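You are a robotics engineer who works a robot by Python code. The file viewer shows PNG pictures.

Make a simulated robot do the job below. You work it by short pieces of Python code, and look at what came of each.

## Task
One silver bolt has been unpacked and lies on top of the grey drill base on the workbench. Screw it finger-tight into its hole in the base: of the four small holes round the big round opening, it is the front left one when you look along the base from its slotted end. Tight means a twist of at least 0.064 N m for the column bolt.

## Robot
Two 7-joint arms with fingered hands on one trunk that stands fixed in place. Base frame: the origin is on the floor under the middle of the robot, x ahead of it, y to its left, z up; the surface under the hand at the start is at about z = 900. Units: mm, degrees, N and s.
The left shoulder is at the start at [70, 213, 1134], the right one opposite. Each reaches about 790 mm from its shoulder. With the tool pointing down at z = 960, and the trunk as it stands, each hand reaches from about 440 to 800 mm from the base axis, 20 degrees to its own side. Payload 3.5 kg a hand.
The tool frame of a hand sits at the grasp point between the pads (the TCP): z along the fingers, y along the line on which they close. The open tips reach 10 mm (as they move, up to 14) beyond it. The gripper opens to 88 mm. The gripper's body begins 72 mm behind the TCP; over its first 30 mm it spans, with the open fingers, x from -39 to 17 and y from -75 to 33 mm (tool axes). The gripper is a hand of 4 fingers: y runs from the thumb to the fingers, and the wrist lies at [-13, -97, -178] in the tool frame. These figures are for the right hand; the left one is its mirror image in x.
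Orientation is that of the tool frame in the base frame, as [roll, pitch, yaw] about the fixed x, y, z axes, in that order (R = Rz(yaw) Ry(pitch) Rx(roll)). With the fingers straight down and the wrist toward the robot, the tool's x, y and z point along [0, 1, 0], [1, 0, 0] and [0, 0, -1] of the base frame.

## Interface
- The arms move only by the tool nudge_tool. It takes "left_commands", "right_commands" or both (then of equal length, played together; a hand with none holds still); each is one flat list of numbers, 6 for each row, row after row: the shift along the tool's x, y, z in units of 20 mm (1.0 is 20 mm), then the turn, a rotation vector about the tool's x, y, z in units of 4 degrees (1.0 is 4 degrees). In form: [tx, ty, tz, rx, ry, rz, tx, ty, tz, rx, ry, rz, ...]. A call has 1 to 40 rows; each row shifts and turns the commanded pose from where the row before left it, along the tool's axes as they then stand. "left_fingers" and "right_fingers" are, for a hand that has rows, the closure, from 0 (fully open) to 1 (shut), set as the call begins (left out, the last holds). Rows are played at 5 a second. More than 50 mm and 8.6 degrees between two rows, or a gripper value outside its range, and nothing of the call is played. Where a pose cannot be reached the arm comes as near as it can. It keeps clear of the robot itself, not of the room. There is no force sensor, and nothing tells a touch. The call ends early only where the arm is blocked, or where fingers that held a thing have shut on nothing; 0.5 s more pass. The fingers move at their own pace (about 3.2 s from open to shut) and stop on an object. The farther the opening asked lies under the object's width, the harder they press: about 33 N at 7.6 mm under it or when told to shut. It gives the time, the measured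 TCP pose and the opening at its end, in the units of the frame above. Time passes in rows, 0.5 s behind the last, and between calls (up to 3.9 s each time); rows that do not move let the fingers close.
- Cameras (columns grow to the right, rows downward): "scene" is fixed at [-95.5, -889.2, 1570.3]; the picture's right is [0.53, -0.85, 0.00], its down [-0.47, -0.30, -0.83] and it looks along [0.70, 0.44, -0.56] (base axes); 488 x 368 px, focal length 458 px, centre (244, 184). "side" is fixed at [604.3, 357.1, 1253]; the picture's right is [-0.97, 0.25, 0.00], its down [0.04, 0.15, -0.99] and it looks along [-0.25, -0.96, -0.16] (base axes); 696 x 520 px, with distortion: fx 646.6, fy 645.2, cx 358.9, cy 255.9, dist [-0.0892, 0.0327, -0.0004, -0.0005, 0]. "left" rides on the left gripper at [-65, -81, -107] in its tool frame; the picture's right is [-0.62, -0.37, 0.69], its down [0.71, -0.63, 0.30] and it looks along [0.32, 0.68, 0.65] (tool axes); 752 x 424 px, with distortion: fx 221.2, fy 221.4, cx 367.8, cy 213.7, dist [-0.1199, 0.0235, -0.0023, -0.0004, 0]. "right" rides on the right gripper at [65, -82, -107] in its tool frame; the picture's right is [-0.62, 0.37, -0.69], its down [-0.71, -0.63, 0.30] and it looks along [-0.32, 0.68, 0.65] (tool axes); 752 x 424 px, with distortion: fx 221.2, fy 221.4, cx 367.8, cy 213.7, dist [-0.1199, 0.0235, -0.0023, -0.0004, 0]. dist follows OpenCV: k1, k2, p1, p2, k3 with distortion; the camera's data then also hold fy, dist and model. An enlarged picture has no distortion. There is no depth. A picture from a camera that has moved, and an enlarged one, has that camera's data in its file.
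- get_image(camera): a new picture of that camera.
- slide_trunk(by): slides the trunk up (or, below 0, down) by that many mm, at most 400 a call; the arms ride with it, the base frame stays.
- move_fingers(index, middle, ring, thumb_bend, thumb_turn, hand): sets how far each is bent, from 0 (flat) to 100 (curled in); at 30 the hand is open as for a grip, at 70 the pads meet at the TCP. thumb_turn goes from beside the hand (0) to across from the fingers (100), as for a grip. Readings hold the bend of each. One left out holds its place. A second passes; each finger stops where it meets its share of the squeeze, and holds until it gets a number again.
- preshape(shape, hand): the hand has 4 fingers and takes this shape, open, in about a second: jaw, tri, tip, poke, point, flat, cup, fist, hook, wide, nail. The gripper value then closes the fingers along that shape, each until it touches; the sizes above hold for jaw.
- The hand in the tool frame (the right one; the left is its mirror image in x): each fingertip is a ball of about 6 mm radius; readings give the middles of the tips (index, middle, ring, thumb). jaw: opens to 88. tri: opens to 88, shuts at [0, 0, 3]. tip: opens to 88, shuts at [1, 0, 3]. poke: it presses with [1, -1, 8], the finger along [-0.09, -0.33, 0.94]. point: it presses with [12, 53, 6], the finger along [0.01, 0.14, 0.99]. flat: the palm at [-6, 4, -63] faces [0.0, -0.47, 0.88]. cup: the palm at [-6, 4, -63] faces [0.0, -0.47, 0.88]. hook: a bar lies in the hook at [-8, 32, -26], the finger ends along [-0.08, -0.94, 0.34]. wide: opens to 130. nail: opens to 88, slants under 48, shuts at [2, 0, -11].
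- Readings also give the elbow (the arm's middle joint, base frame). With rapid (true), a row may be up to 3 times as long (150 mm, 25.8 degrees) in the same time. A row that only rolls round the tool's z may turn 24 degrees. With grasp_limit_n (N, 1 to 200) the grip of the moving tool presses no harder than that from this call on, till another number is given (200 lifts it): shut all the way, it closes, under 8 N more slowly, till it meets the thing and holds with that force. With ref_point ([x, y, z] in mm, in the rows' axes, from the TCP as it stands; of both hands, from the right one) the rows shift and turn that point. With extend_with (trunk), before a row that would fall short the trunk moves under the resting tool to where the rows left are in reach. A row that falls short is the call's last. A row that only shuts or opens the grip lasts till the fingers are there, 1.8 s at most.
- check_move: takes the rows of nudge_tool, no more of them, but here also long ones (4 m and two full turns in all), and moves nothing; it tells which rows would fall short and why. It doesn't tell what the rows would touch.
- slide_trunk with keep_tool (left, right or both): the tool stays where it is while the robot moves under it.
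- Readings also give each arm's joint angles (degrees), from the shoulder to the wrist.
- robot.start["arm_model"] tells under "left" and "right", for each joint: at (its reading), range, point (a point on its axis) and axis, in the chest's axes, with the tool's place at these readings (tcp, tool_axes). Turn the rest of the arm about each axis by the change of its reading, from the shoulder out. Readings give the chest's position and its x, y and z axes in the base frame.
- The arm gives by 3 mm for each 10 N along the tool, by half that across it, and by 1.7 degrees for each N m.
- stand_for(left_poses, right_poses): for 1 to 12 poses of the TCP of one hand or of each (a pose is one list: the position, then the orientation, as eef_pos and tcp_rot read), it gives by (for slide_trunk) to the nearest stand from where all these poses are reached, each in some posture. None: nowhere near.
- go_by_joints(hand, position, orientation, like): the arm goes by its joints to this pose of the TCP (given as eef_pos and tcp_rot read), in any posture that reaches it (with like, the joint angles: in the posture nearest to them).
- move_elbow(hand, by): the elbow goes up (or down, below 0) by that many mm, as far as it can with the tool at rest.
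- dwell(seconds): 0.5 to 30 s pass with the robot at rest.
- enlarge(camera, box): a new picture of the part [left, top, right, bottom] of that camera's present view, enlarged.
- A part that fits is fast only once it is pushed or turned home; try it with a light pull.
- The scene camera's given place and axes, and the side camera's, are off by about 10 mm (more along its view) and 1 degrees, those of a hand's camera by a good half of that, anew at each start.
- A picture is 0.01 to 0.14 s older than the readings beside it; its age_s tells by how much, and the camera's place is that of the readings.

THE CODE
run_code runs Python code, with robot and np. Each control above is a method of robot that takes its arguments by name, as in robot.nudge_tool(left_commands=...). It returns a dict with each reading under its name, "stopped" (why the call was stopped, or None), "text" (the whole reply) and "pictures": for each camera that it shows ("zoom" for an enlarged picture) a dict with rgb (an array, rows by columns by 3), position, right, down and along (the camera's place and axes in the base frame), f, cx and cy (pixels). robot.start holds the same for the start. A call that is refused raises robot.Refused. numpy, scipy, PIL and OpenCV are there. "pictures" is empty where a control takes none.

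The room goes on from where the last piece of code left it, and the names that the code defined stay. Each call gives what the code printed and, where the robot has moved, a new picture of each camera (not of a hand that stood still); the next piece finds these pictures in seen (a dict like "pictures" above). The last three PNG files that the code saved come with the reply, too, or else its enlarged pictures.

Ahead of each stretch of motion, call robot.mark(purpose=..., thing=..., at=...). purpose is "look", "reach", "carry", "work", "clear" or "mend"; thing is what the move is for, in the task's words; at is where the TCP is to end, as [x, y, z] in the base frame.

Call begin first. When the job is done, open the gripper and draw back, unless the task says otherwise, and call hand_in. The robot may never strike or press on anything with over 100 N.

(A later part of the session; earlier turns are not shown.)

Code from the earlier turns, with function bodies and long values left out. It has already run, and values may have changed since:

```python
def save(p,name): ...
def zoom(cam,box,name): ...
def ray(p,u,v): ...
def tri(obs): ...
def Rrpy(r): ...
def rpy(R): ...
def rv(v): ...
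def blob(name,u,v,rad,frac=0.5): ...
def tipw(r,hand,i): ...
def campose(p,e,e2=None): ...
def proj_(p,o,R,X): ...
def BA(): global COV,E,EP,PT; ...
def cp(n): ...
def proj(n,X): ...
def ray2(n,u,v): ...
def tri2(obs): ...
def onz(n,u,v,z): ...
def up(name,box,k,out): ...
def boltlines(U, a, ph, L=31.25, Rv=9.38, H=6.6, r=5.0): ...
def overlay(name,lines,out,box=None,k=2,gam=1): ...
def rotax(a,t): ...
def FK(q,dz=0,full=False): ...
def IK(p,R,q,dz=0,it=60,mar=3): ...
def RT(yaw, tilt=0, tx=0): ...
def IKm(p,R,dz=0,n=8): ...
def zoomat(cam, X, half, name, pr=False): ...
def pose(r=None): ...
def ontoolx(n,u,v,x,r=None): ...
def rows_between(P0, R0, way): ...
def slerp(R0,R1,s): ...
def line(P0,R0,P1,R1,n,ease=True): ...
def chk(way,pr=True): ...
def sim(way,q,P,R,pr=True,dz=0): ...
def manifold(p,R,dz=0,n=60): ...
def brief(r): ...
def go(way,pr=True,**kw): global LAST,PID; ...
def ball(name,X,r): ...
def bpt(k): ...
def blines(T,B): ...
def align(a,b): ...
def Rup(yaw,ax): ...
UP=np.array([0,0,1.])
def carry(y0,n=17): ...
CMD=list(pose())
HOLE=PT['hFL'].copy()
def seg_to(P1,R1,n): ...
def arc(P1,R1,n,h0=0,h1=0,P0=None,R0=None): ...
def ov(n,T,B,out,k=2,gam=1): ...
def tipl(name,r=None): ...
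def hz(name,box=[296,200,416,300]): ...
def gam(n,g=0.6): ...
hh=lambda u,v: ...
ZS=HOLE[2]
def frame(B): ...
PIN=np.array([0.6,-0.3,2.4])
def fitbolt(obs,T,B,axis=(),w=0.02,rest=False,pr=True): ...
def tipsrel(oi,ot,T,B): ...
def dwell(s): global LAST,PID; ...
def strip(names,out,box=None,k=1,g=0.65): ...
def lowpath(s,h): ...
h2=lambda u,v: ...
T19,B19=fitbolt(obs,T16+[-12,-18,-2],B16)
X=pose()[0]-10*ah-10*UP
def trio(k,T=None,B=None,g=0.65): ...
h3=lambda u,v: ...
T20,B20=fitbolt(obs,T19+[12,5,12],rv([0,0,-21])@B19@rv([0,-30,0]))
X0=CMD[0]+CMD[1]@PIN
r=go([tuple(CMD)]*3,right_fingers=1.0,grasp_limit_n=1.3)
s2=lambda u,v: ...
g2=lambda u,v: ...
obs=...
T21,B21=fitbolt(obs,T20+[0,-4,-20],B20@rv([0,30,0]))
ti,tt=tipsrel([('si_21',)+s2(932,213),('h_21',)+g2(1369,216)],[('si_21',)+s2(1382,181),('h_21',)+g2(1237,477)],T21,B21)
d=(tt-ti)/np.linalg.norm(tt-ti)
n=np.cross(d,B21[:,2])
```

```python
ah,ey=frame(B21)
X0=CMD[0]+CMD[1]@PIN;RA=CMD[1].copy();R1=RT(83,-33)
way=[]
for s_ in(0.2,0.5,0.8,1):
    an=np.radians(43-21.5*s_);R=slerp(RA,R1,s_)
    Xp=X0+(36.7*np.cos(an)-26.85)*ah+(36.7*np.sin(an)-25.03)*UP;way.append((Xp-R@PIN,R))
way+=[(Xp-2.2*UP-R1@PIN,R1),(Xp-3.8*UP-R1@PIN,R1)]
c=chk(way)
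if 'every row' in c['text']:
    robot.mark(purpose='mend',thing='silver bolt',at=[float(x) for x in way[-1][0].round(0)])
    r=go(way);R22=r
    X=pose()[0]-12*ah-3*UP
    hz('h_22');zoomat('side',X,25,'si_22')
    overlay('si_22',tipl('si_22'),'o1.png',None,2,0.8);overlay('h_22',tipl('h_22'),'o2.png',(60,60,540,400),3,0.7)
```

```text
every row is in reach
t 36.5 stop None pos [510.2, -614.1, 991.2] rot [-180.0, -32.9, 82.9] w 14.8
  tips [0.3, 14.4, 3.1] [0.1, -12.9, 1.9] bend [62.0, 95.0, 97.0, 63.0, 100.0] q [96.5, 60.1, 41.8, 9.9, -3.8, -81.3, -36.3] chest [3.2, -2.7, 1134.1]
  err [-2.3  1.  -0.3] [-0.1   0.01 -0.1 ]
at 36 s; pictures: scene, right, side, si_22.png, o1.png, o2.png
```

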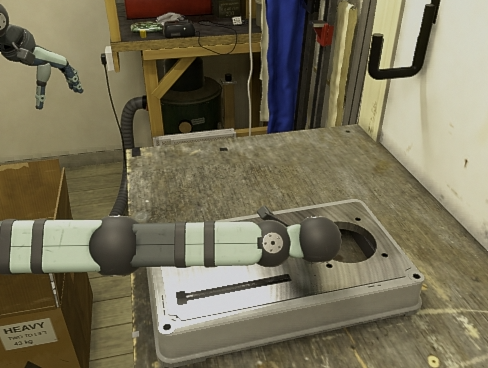

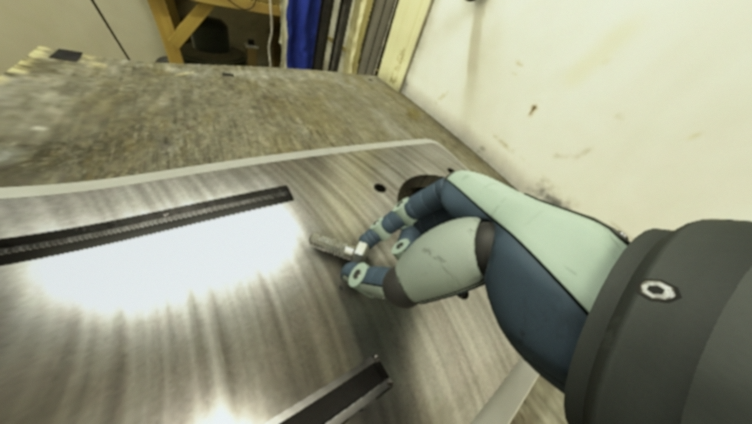

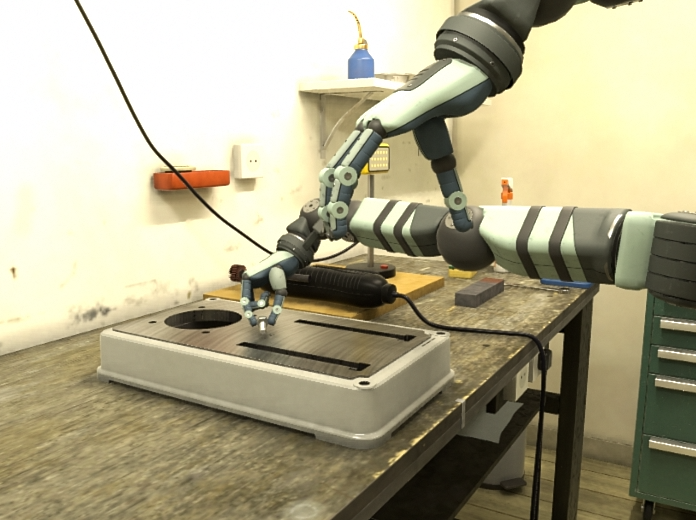

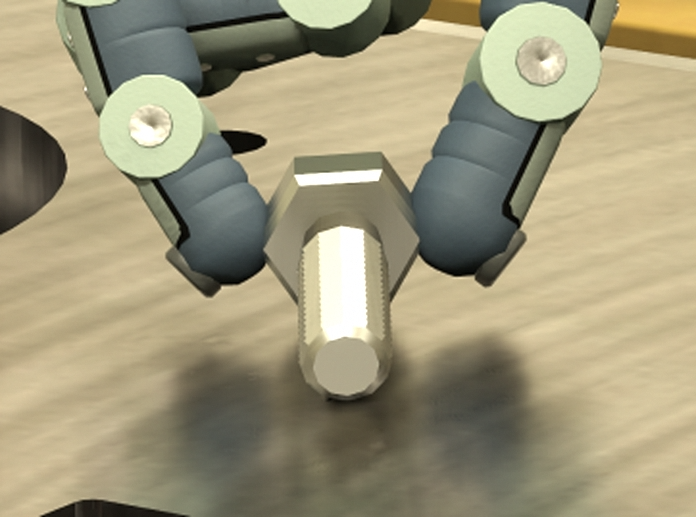

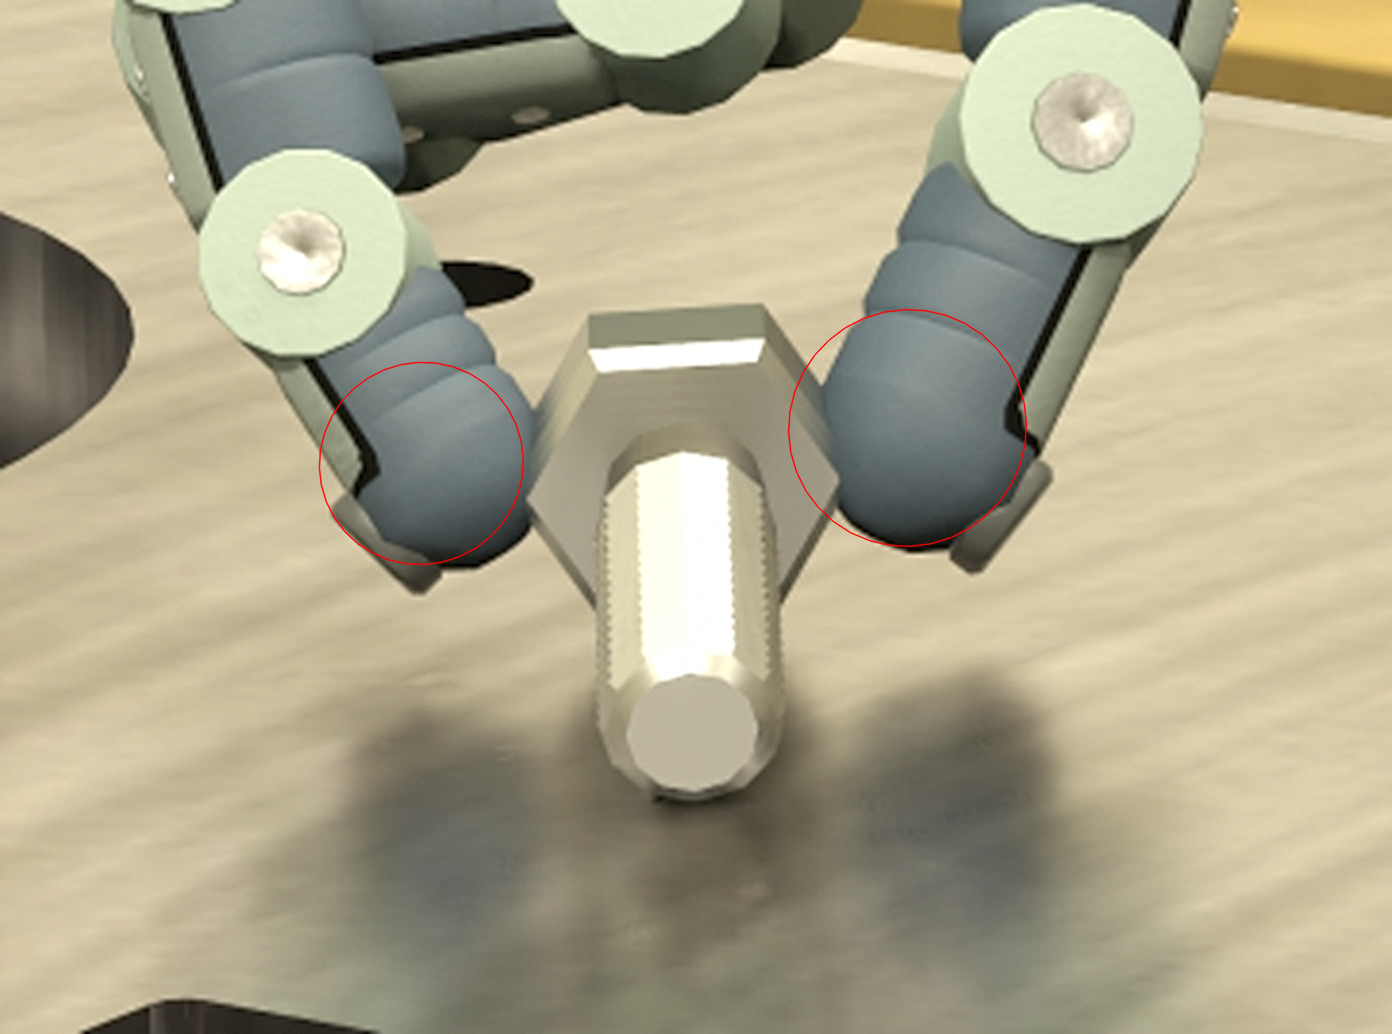

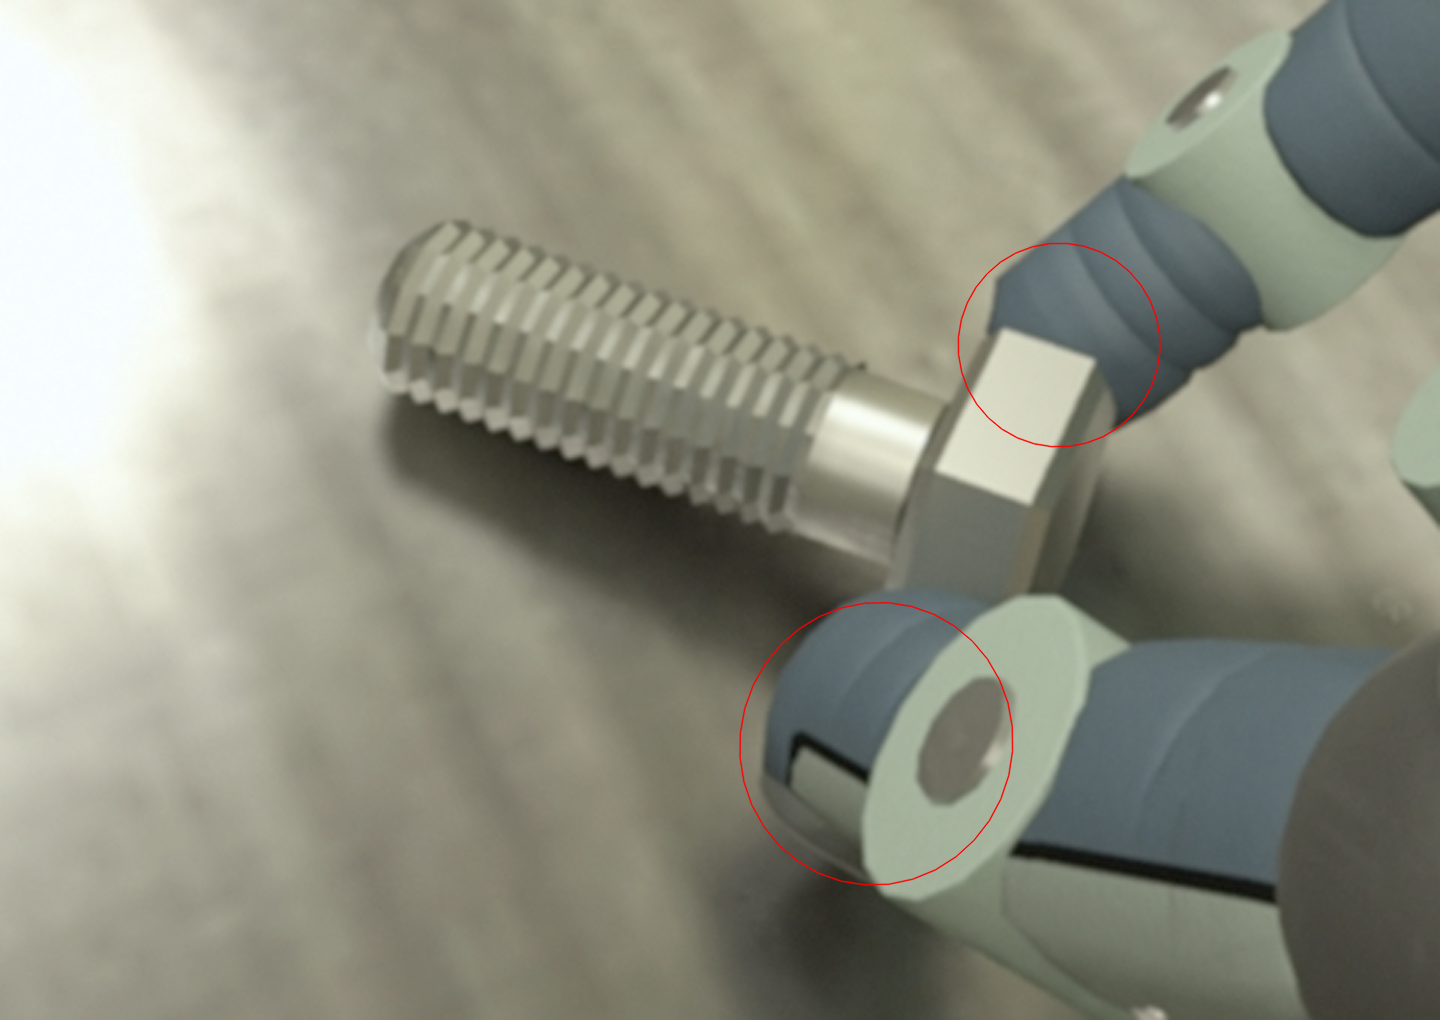

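```python
obs=[('si_22','tip',346,366.5),('si_22',(0,0),382,169.5),('si_22',(0,1),381.5,152.5),('si_22',(-1,0),294.5,174.5),('si_22',(-1,1),294.5,157.5),('si_22',(-2,0),263.5,251),('si_22',(1,0),420,240),
('h_22',(0,0))+h3(936,469),('h_22',(0,1))+h3(1029,504),('h_22',(-1,0))+h3(1003,328),('h_22',(-1,1))+h3(1095,359),('h_22','tip')+h3(399,290)]
T22,B22=fitbolt(obs,T21,B21@rv([0,0,0]))
ti,tt=tipsrel([('si_22',224,231.5),('h_22',)+h3(1089,327)],[('si_22',464.5,216),('h_22',)+h3(902,733)],T22,B22)
print(pose()[1].T@B22[:,2])
d=(tt-ti)/np.linalg.norm(tt-ti);n=np.cross(d,B22[:,2]);print('offset',(ti-T22)@n/np.linalg.norm(n))
print('cmd-frame tip',(T22-CMD[0])@CMD[1])
```

```text
fit res [-0.04 -0.1   0.01  0.17 -0.02  0.04 -0.05  0.23 -0.09  0.09 -1.09 -0.28  1.07 -0.3  -0.14  0.01  0.04  0.03 -0.03  0.   -0.02  0.1   0.02  0.07] cam [-1.56  2.57 -0.37]
tip [ 513.47 -578.15  982.41] elev 8.7 az -95.5 phase 28.6 head [ 510.12 -612.98  987.75]
(array([ 523.15, -614.62,  988.47]), [0.04, 0.04]) level [ 0.4 13.1  0.7] bolt [ -5.7 -11.8  35.9]
(array([ 495.92, -611.93,  988.98]), [0.4, 0.4]) level [  0.3 -14.2   1.2] bolt [ 7.8 11.9 35.9]
[-0.74769454  0.0279106  -0.663456  ]
offset 0.8989814804616211
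cmd-frame tip [25.93837795 -3.53896363 27.62594997]
at 36 s; pictures: none, as the robot has not moved
```

```python
AX=CMD[1].T@B22[:,2];TT=(T22-CMD[0])@CMD[1]
RA=CMD[1].copy();R1=Rup(108,AX);TP1=np.array([545,-590,ZS+6])
way=[tuple(CMD)]
n=15
for k in range(1,n+1):
    u=k/n;s_=0.4*u+0.6*(3*u*u-2*u**3);R=slerp(RA,R1,s_)
    tp=T22+(TP1-T22)*s_;tp[2]=T22[2]+(TP1[2]-T22[2])*s_+6*min(1,u*5)*(1-s_)
    way.append((tp-R@TT,R))
print(np.abs(np.linalg.norm(np.reshape(rows_between(*CMD,way),(-1,2,3)),axis=2)).max(0)*[20,4])
c=chk(way+[(HOLE+3*UP-Rup(125,AX)@TT,Rup(125,AX))]+[(HOLE-10*UP-Rup(y,AX)@TT,Rup(y,AX)) for y in range(125,50,-10)])
if 'every row' in c['text']:
    robot.mark(purpose='carry',thing='silver bolt',at=[596.,-612.,1010.])
    r=go(way,right_fingers=1.0,grasp_limit_n=4);R23=r
    X=TP1+20*UP
    hz('h_23');zoomat('side',X,28,'si_23');zoomat('scene',X,22,'sc_23');trio(23)
```

```text
[5.19706565 7.28342785]
right hand would fall short: row 1 (row 1: the arm is stretched; short by 3.0 mm and 0.0 degrees; another posture of the arm reaches the last pose; with extend_with the robot looks for a place from which the rows are in reach)
at 36 s; pictures: scene, side
```

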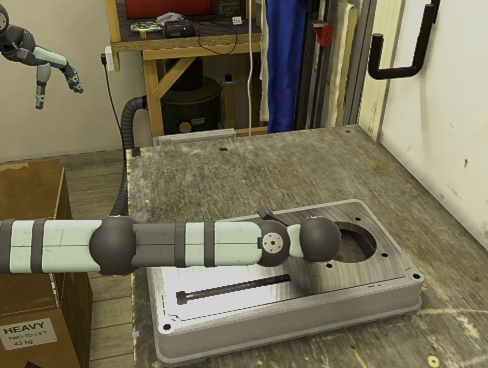

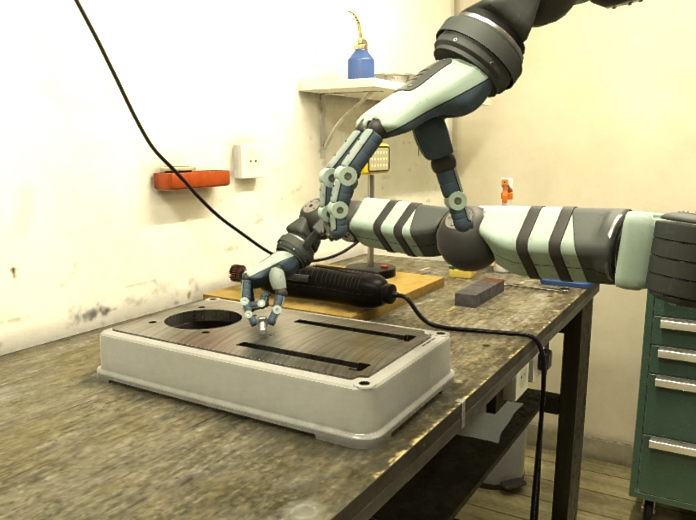

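```python
way=way[1:]
c=chk(way+[(HOLE+3*UP-Rup(125,AX)@TT,Rup(125,AX))]+[(HOLE-10*UP-Rup(y,AX)@TT,Rup(y,AX)) for y in range(125,50,-10)])
if 'every row' in c['text']:
    robot.mark(purpose='carry',thing='silver bolt',at=[596.,-612.,1010.])
    r=go(way,right_fingers=1.0,grasp_limit_n=4);R23=r
    X=TP1+20*UP
    hz('h_23');zoomat('side',X,28,'si_23');zoomat('scene',X,22,'sc_23');trio(23)
```

```text
every row is in reach
t 40.4 stop None pos [543.8, -584.1, 1021.2] rot [177.7, 48.1, 106.3] w 15.4
  tips [-0.1, 13.1, 2.2] [1.5, -13.4, 1.7] bend [63.0, 97.0, 99.0, 63.0, 100.0] q [152.5, 34.0, -26.5, 95.2, -4.9, 12.6, -80.7] chest [3.3, -2.2, 1133.9]
  err [-2.6  1.9 -0.4] [0.2  0.03 0.02]
at 40 s; pictures: scene, right, side, o1.png, o2.png, o3.png
```

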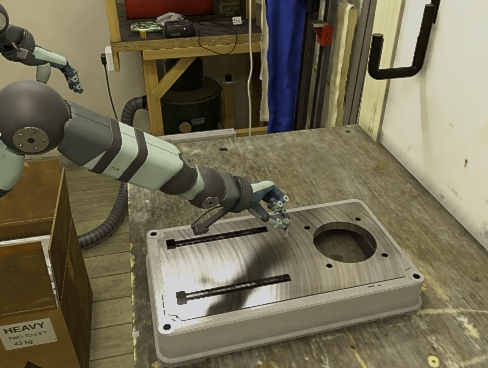

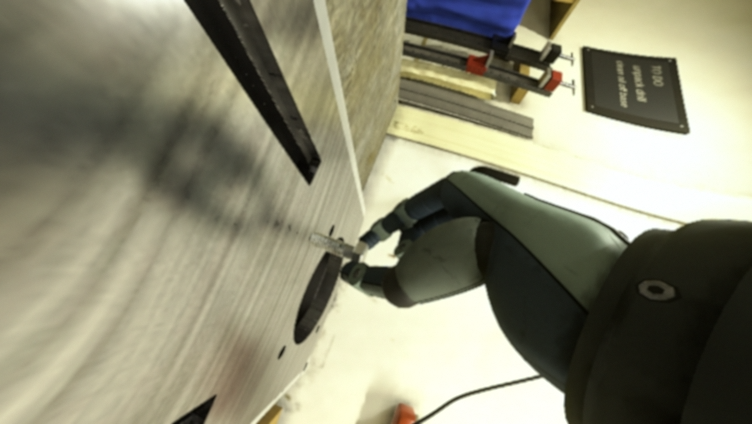

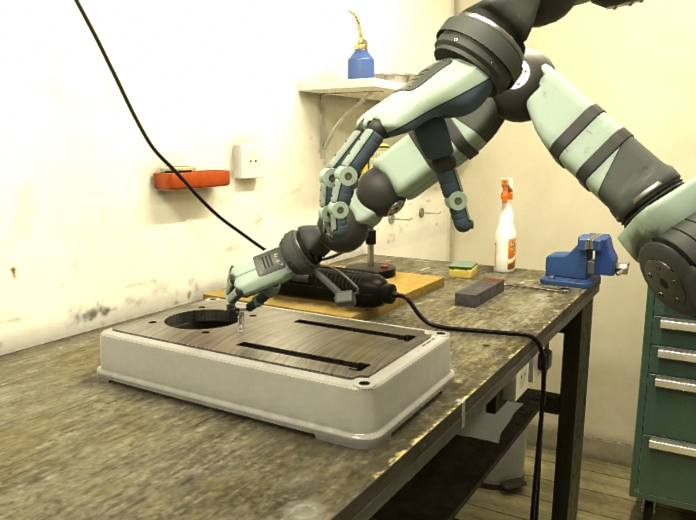

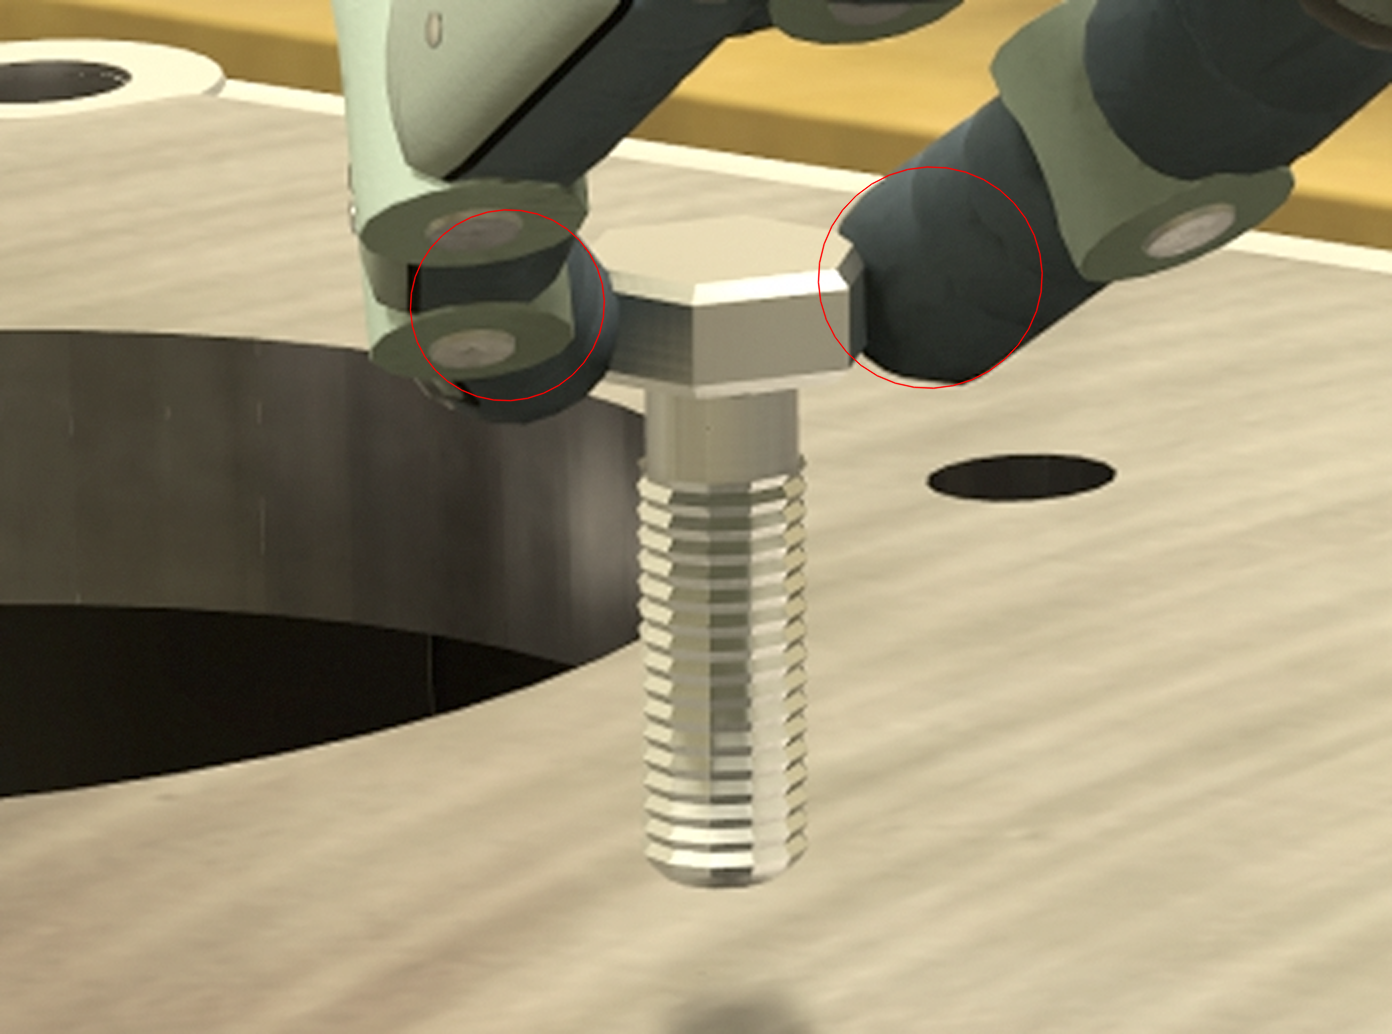

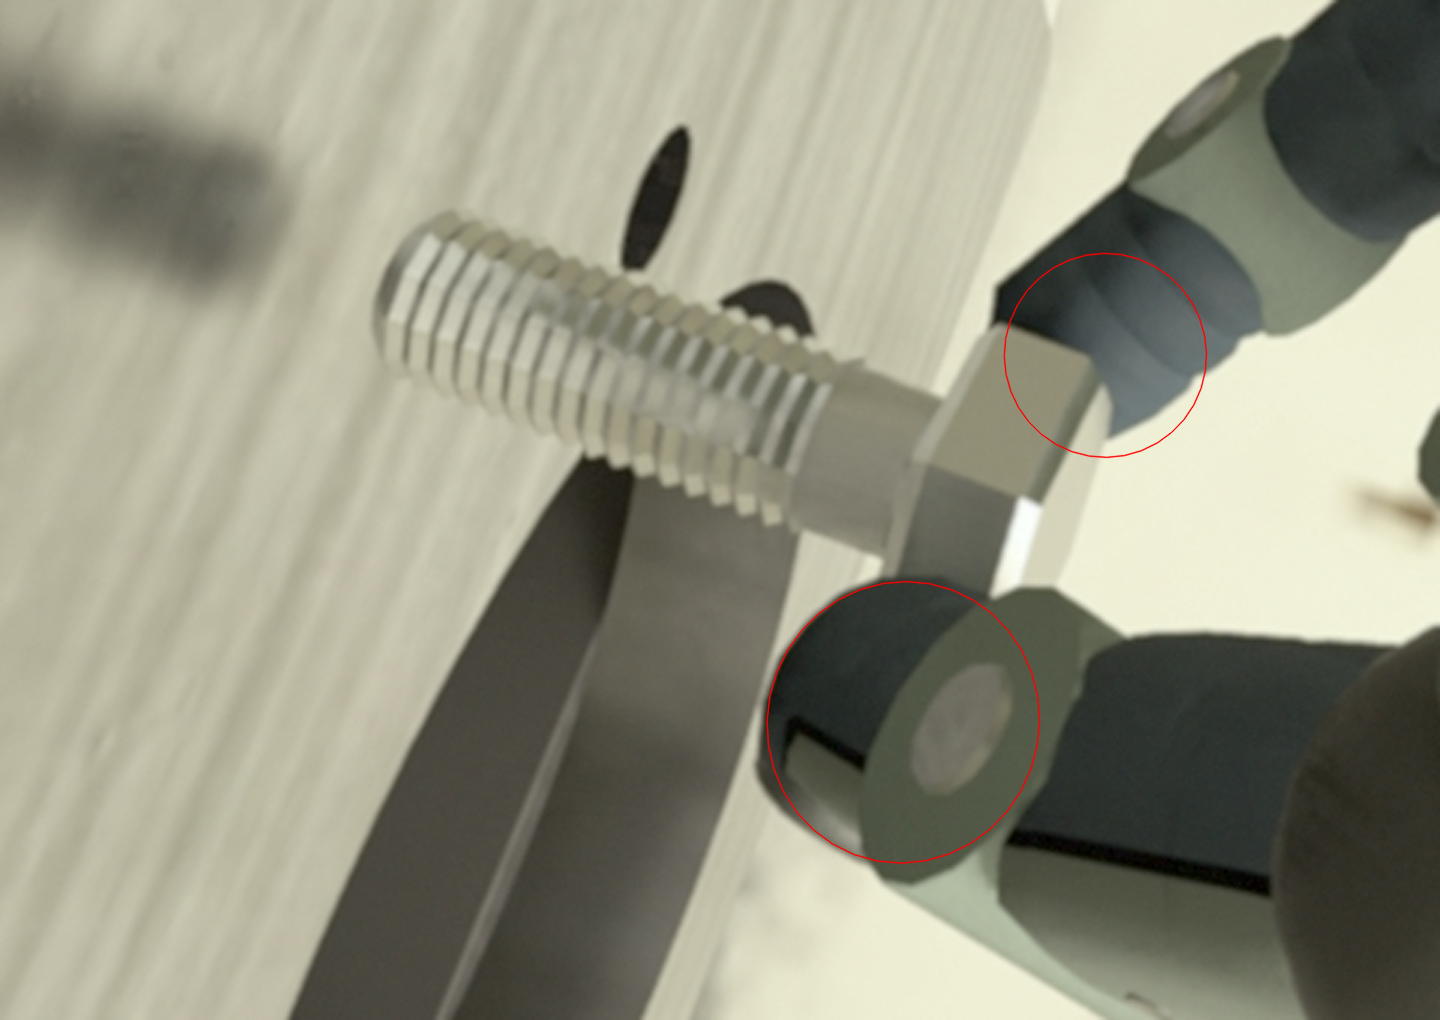

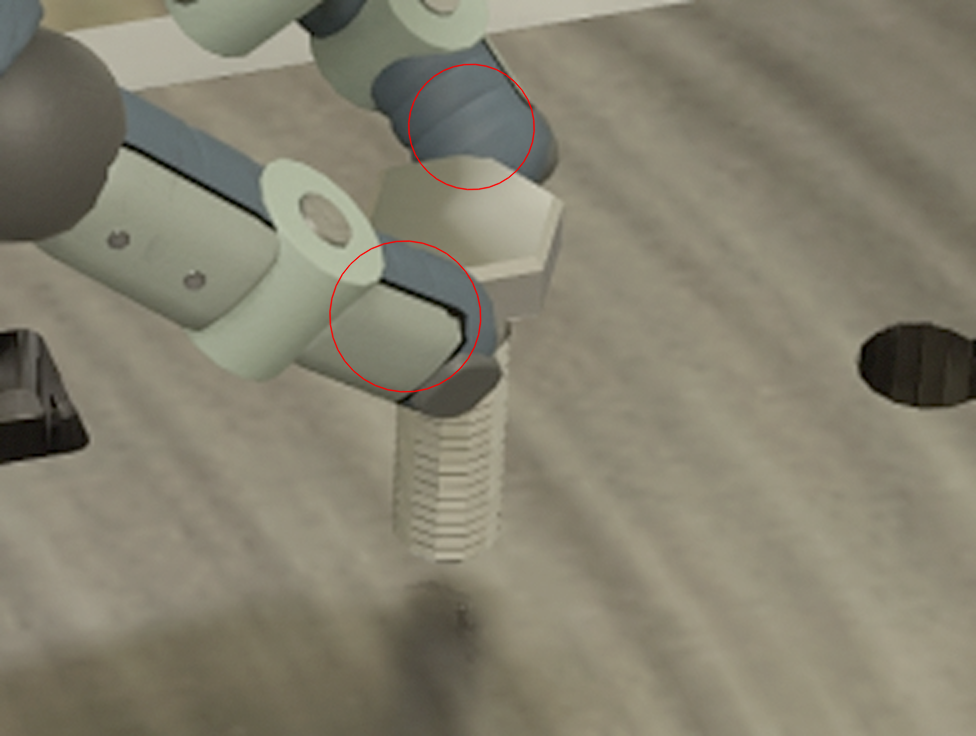

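```python
obs=[('si_23','tip',363.5,436),('si_23',(0,0),425,184),('si_23',(0,1),424.5,144),('si_23',(-1,0),346.5,193),('si_23',(-1,1),346,153),
('h_23',(0,0))+h3(929,463),('h_23',(0,1))+h3(1021,497),('h_23',(-1,0))+h3(1000,323),('h_23',(-1,1))+h3(1090,356),('h_23','tip')+h3(399,280),('sc_23',(2,1),273,136)]
ax=[('si_23',361.3,250,0),('si_23',363.3,420,0),('sc_23',223.7,255,0),('sc_23',225.7,212,0)]
T23,B23=fitbolt(obs,TP1,R1@RA.T@B22,ax)
ti,tt=tipsrel([('si_23',261,162),('h_23',)+h3(1091,333),('sc_23',245,74)],[('si_23',474,136),('h_23',)+h3(897,720),('sc_23',210,162)],T23,B23)
print(B23[:,2],(T23-CMD[0])@CMD[1],TT)
print(proj('sc_23',HOLE),proj('h_23',HOLE),h3(656,199),proj('si_23',PT['hFR']))
trio(23,T23,B23)
```

```text
fit res [ 0.    0.12 -0.06  0.09 -0.06 -0.12 -0.01  0.09 -0.01 -0.14 -0.17 -0.07  0.01  0.04 -0.09  0.03 -0.02  0.05  0.2   0.15 -0.05 -0.07 -0.    0.
 -0.1  -0.01] cam [-1.01  2.45  0.2 ]
tip [ 544.56 -587.41  982.38] elev 88.9 az -171.5 phase 127.7 head [ 543.88 -587.51 1017.77]
(array([ 556.25, -583.59, 1018.69]), [0.41, 0.2, 0.36]) level [-12.8  -2.    0.9] bolt [ -6.2 -11.4  36.1]
(array([ 530.08, -590.5 , 1018.5 ]), [0.17, 0.53, 0.67]) level [14.1  0.9  0.7] bolt [ 7.9 11.7 36.4]
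[-0.01905122 -0.00285861  0.99981442] [28.7381923  -3.19498626 26.63604733] [25.93837795 -3.53896363 27.62594997]
[463.53217063 184.09107943] [278.67944941 127.77316888] (278.66666666666663, 126.33333333333333) [509.93630264 239.3887917 ]
at 40 s; pictures: o1.png, o2.png, o3.png
```

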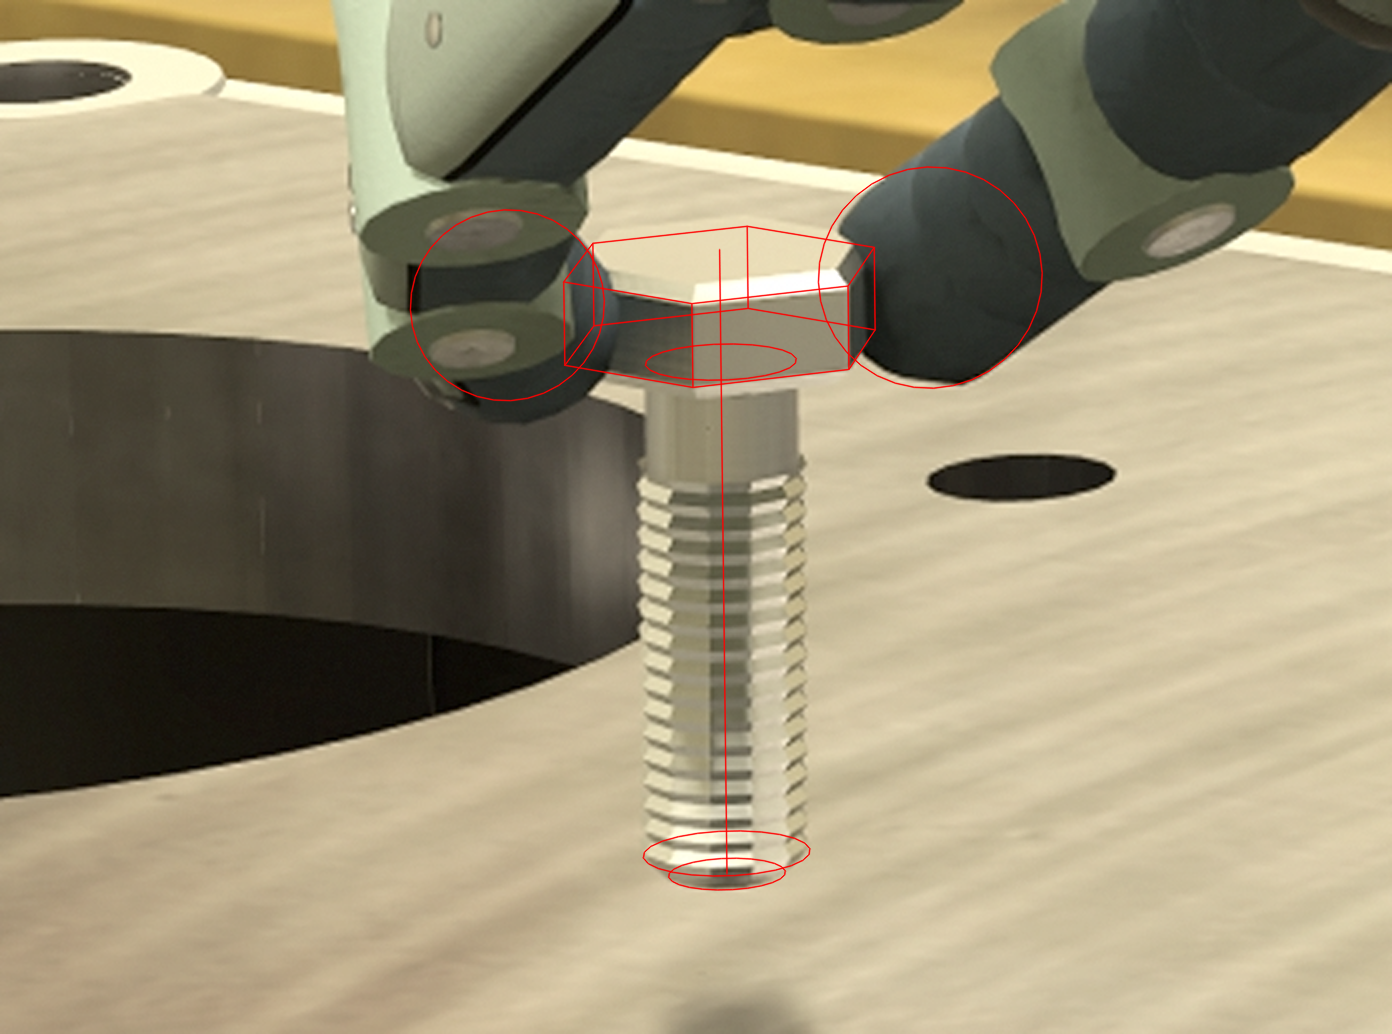

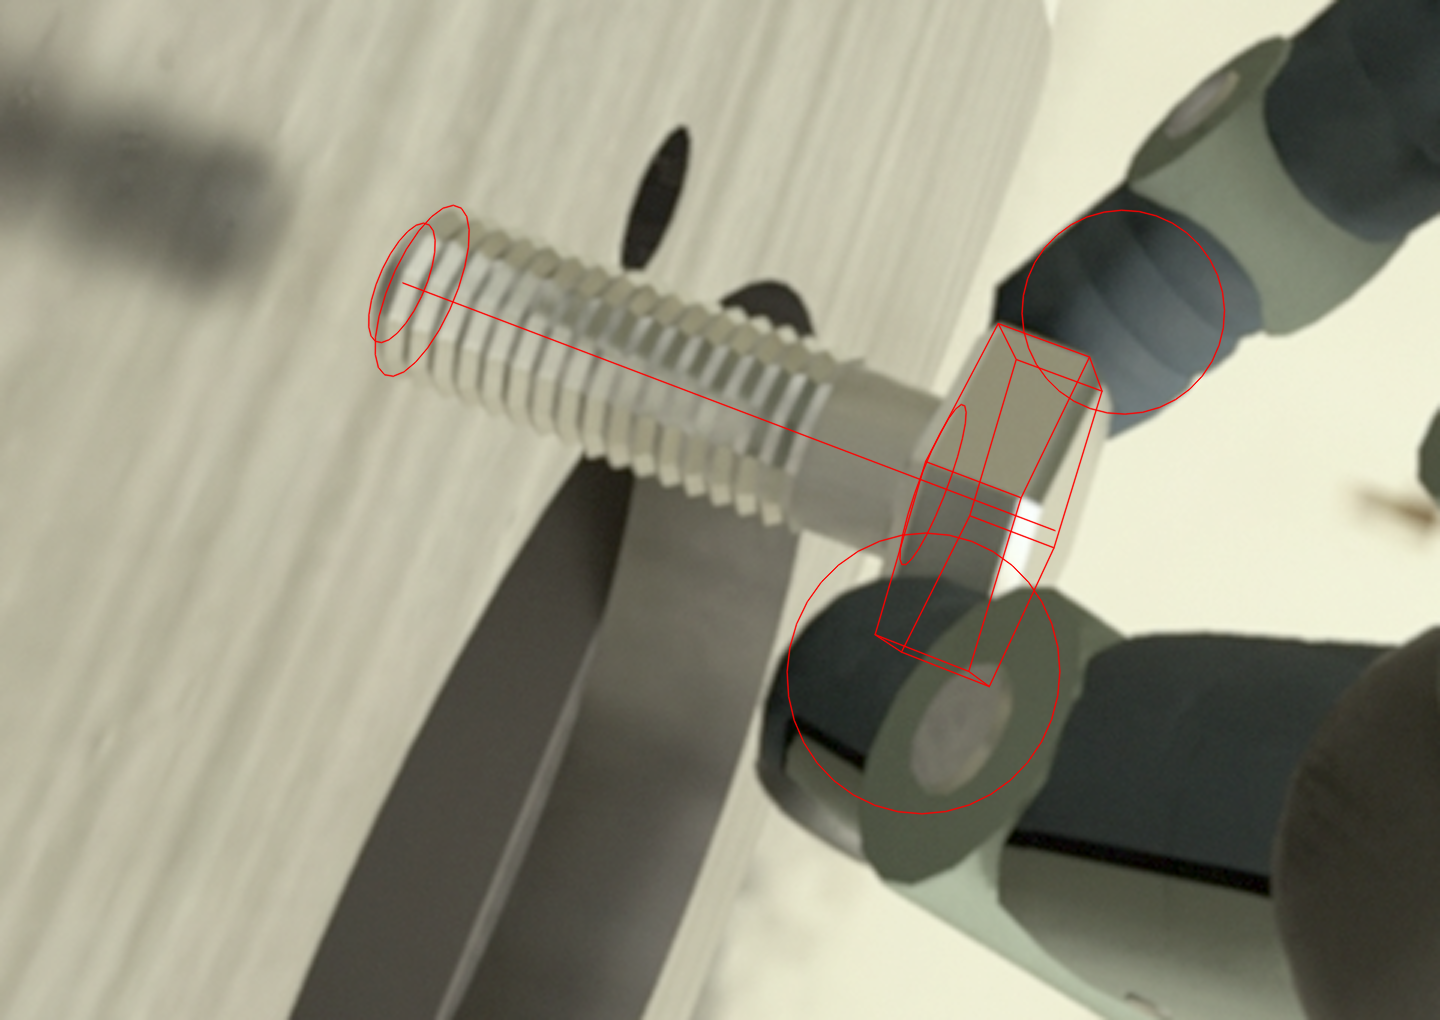

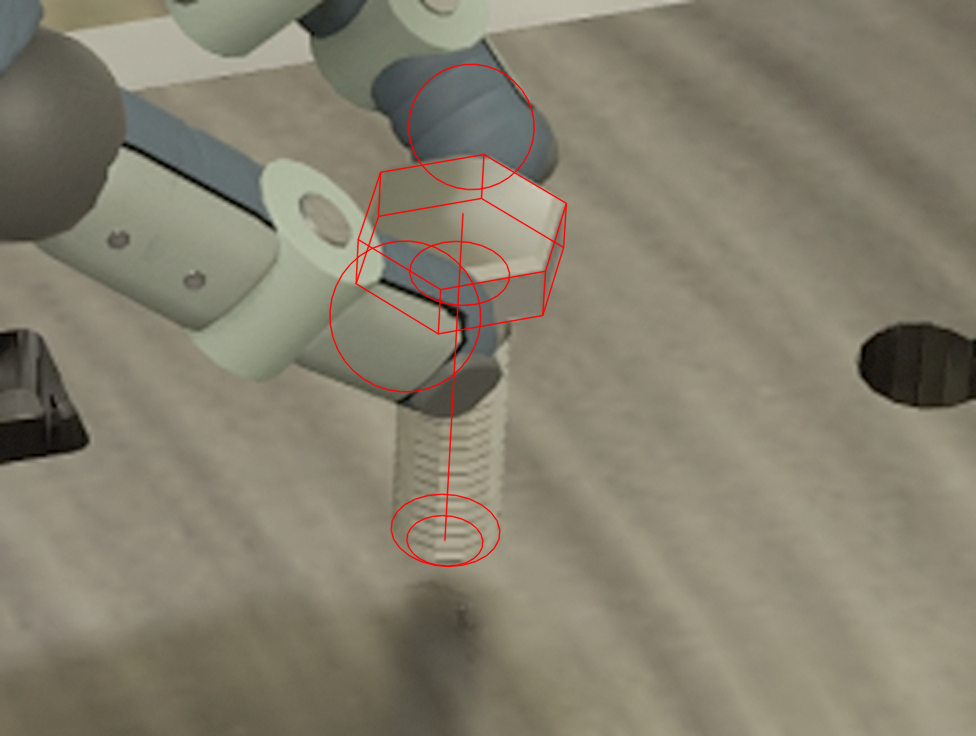

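```python
AX=CMD[1].T@B23[:,2];TT=(T23-CMD[0])@CMD[1];BT=CMD[1].T@B23
R1=Rup(124,AX)
way=line(CMD[0],CMD[1],HOLE+3.5*UP-R1@TT,R1,7)
c=chk(way)
r=go(way);R24=r
def look(k,X=None):
    X=HOLE+20*UP if X is None else X
    hz('h_%s'%k);zoomat('side',X,28,'si_%s'%k);zoomat('scene',X,22,'sc_%s'%k)
HR=[np.array([HOLE+6.2*np.array([np.cos(t),np.sin(t),0]) for t in np.linspace(0,2*np.pi,37)])]
def trio(k,T=None,B=None,g=0.65):
    L=lambda n:(blines(T,B) if T is not None else [])+HR
    overlay('si_%s'%k,L('si_%s'%k),'o1.png',None,2,0.8);overlay('h_%s'%k,L('h_%s'%k),'o2.png',(60,60,540,400),3,g);overlay('sc_%s'%k,L('sc_%s'%k),'o3.png',None,3,g)
look(24);trio(24,CMD[0]+CMD[1]@TT,CMD[1]@BT)
```

```text
every row is in reach
t 42.1 stop None pos [595.2, -611.0, 1020.4] rot [179.4, 48.1, 123.2] w 15.3
  tips [-0.1, 13.1, 2.2] [-0.3, -12.8, 2.9] bend [63.0, 97.0, 99.0, 63.0, 100.0] q [141.2, 41.8, -23.3, 71.5, -20.5, -6.3, -90.3] chest [3.5, -2.7, 1133.9]
  err [-2.8 -0.9 -0.1] [ 0.02  0.03 -0.35]
at 42 s; pictures: scene, right, side, o1.png, o2.png, o3.png
```

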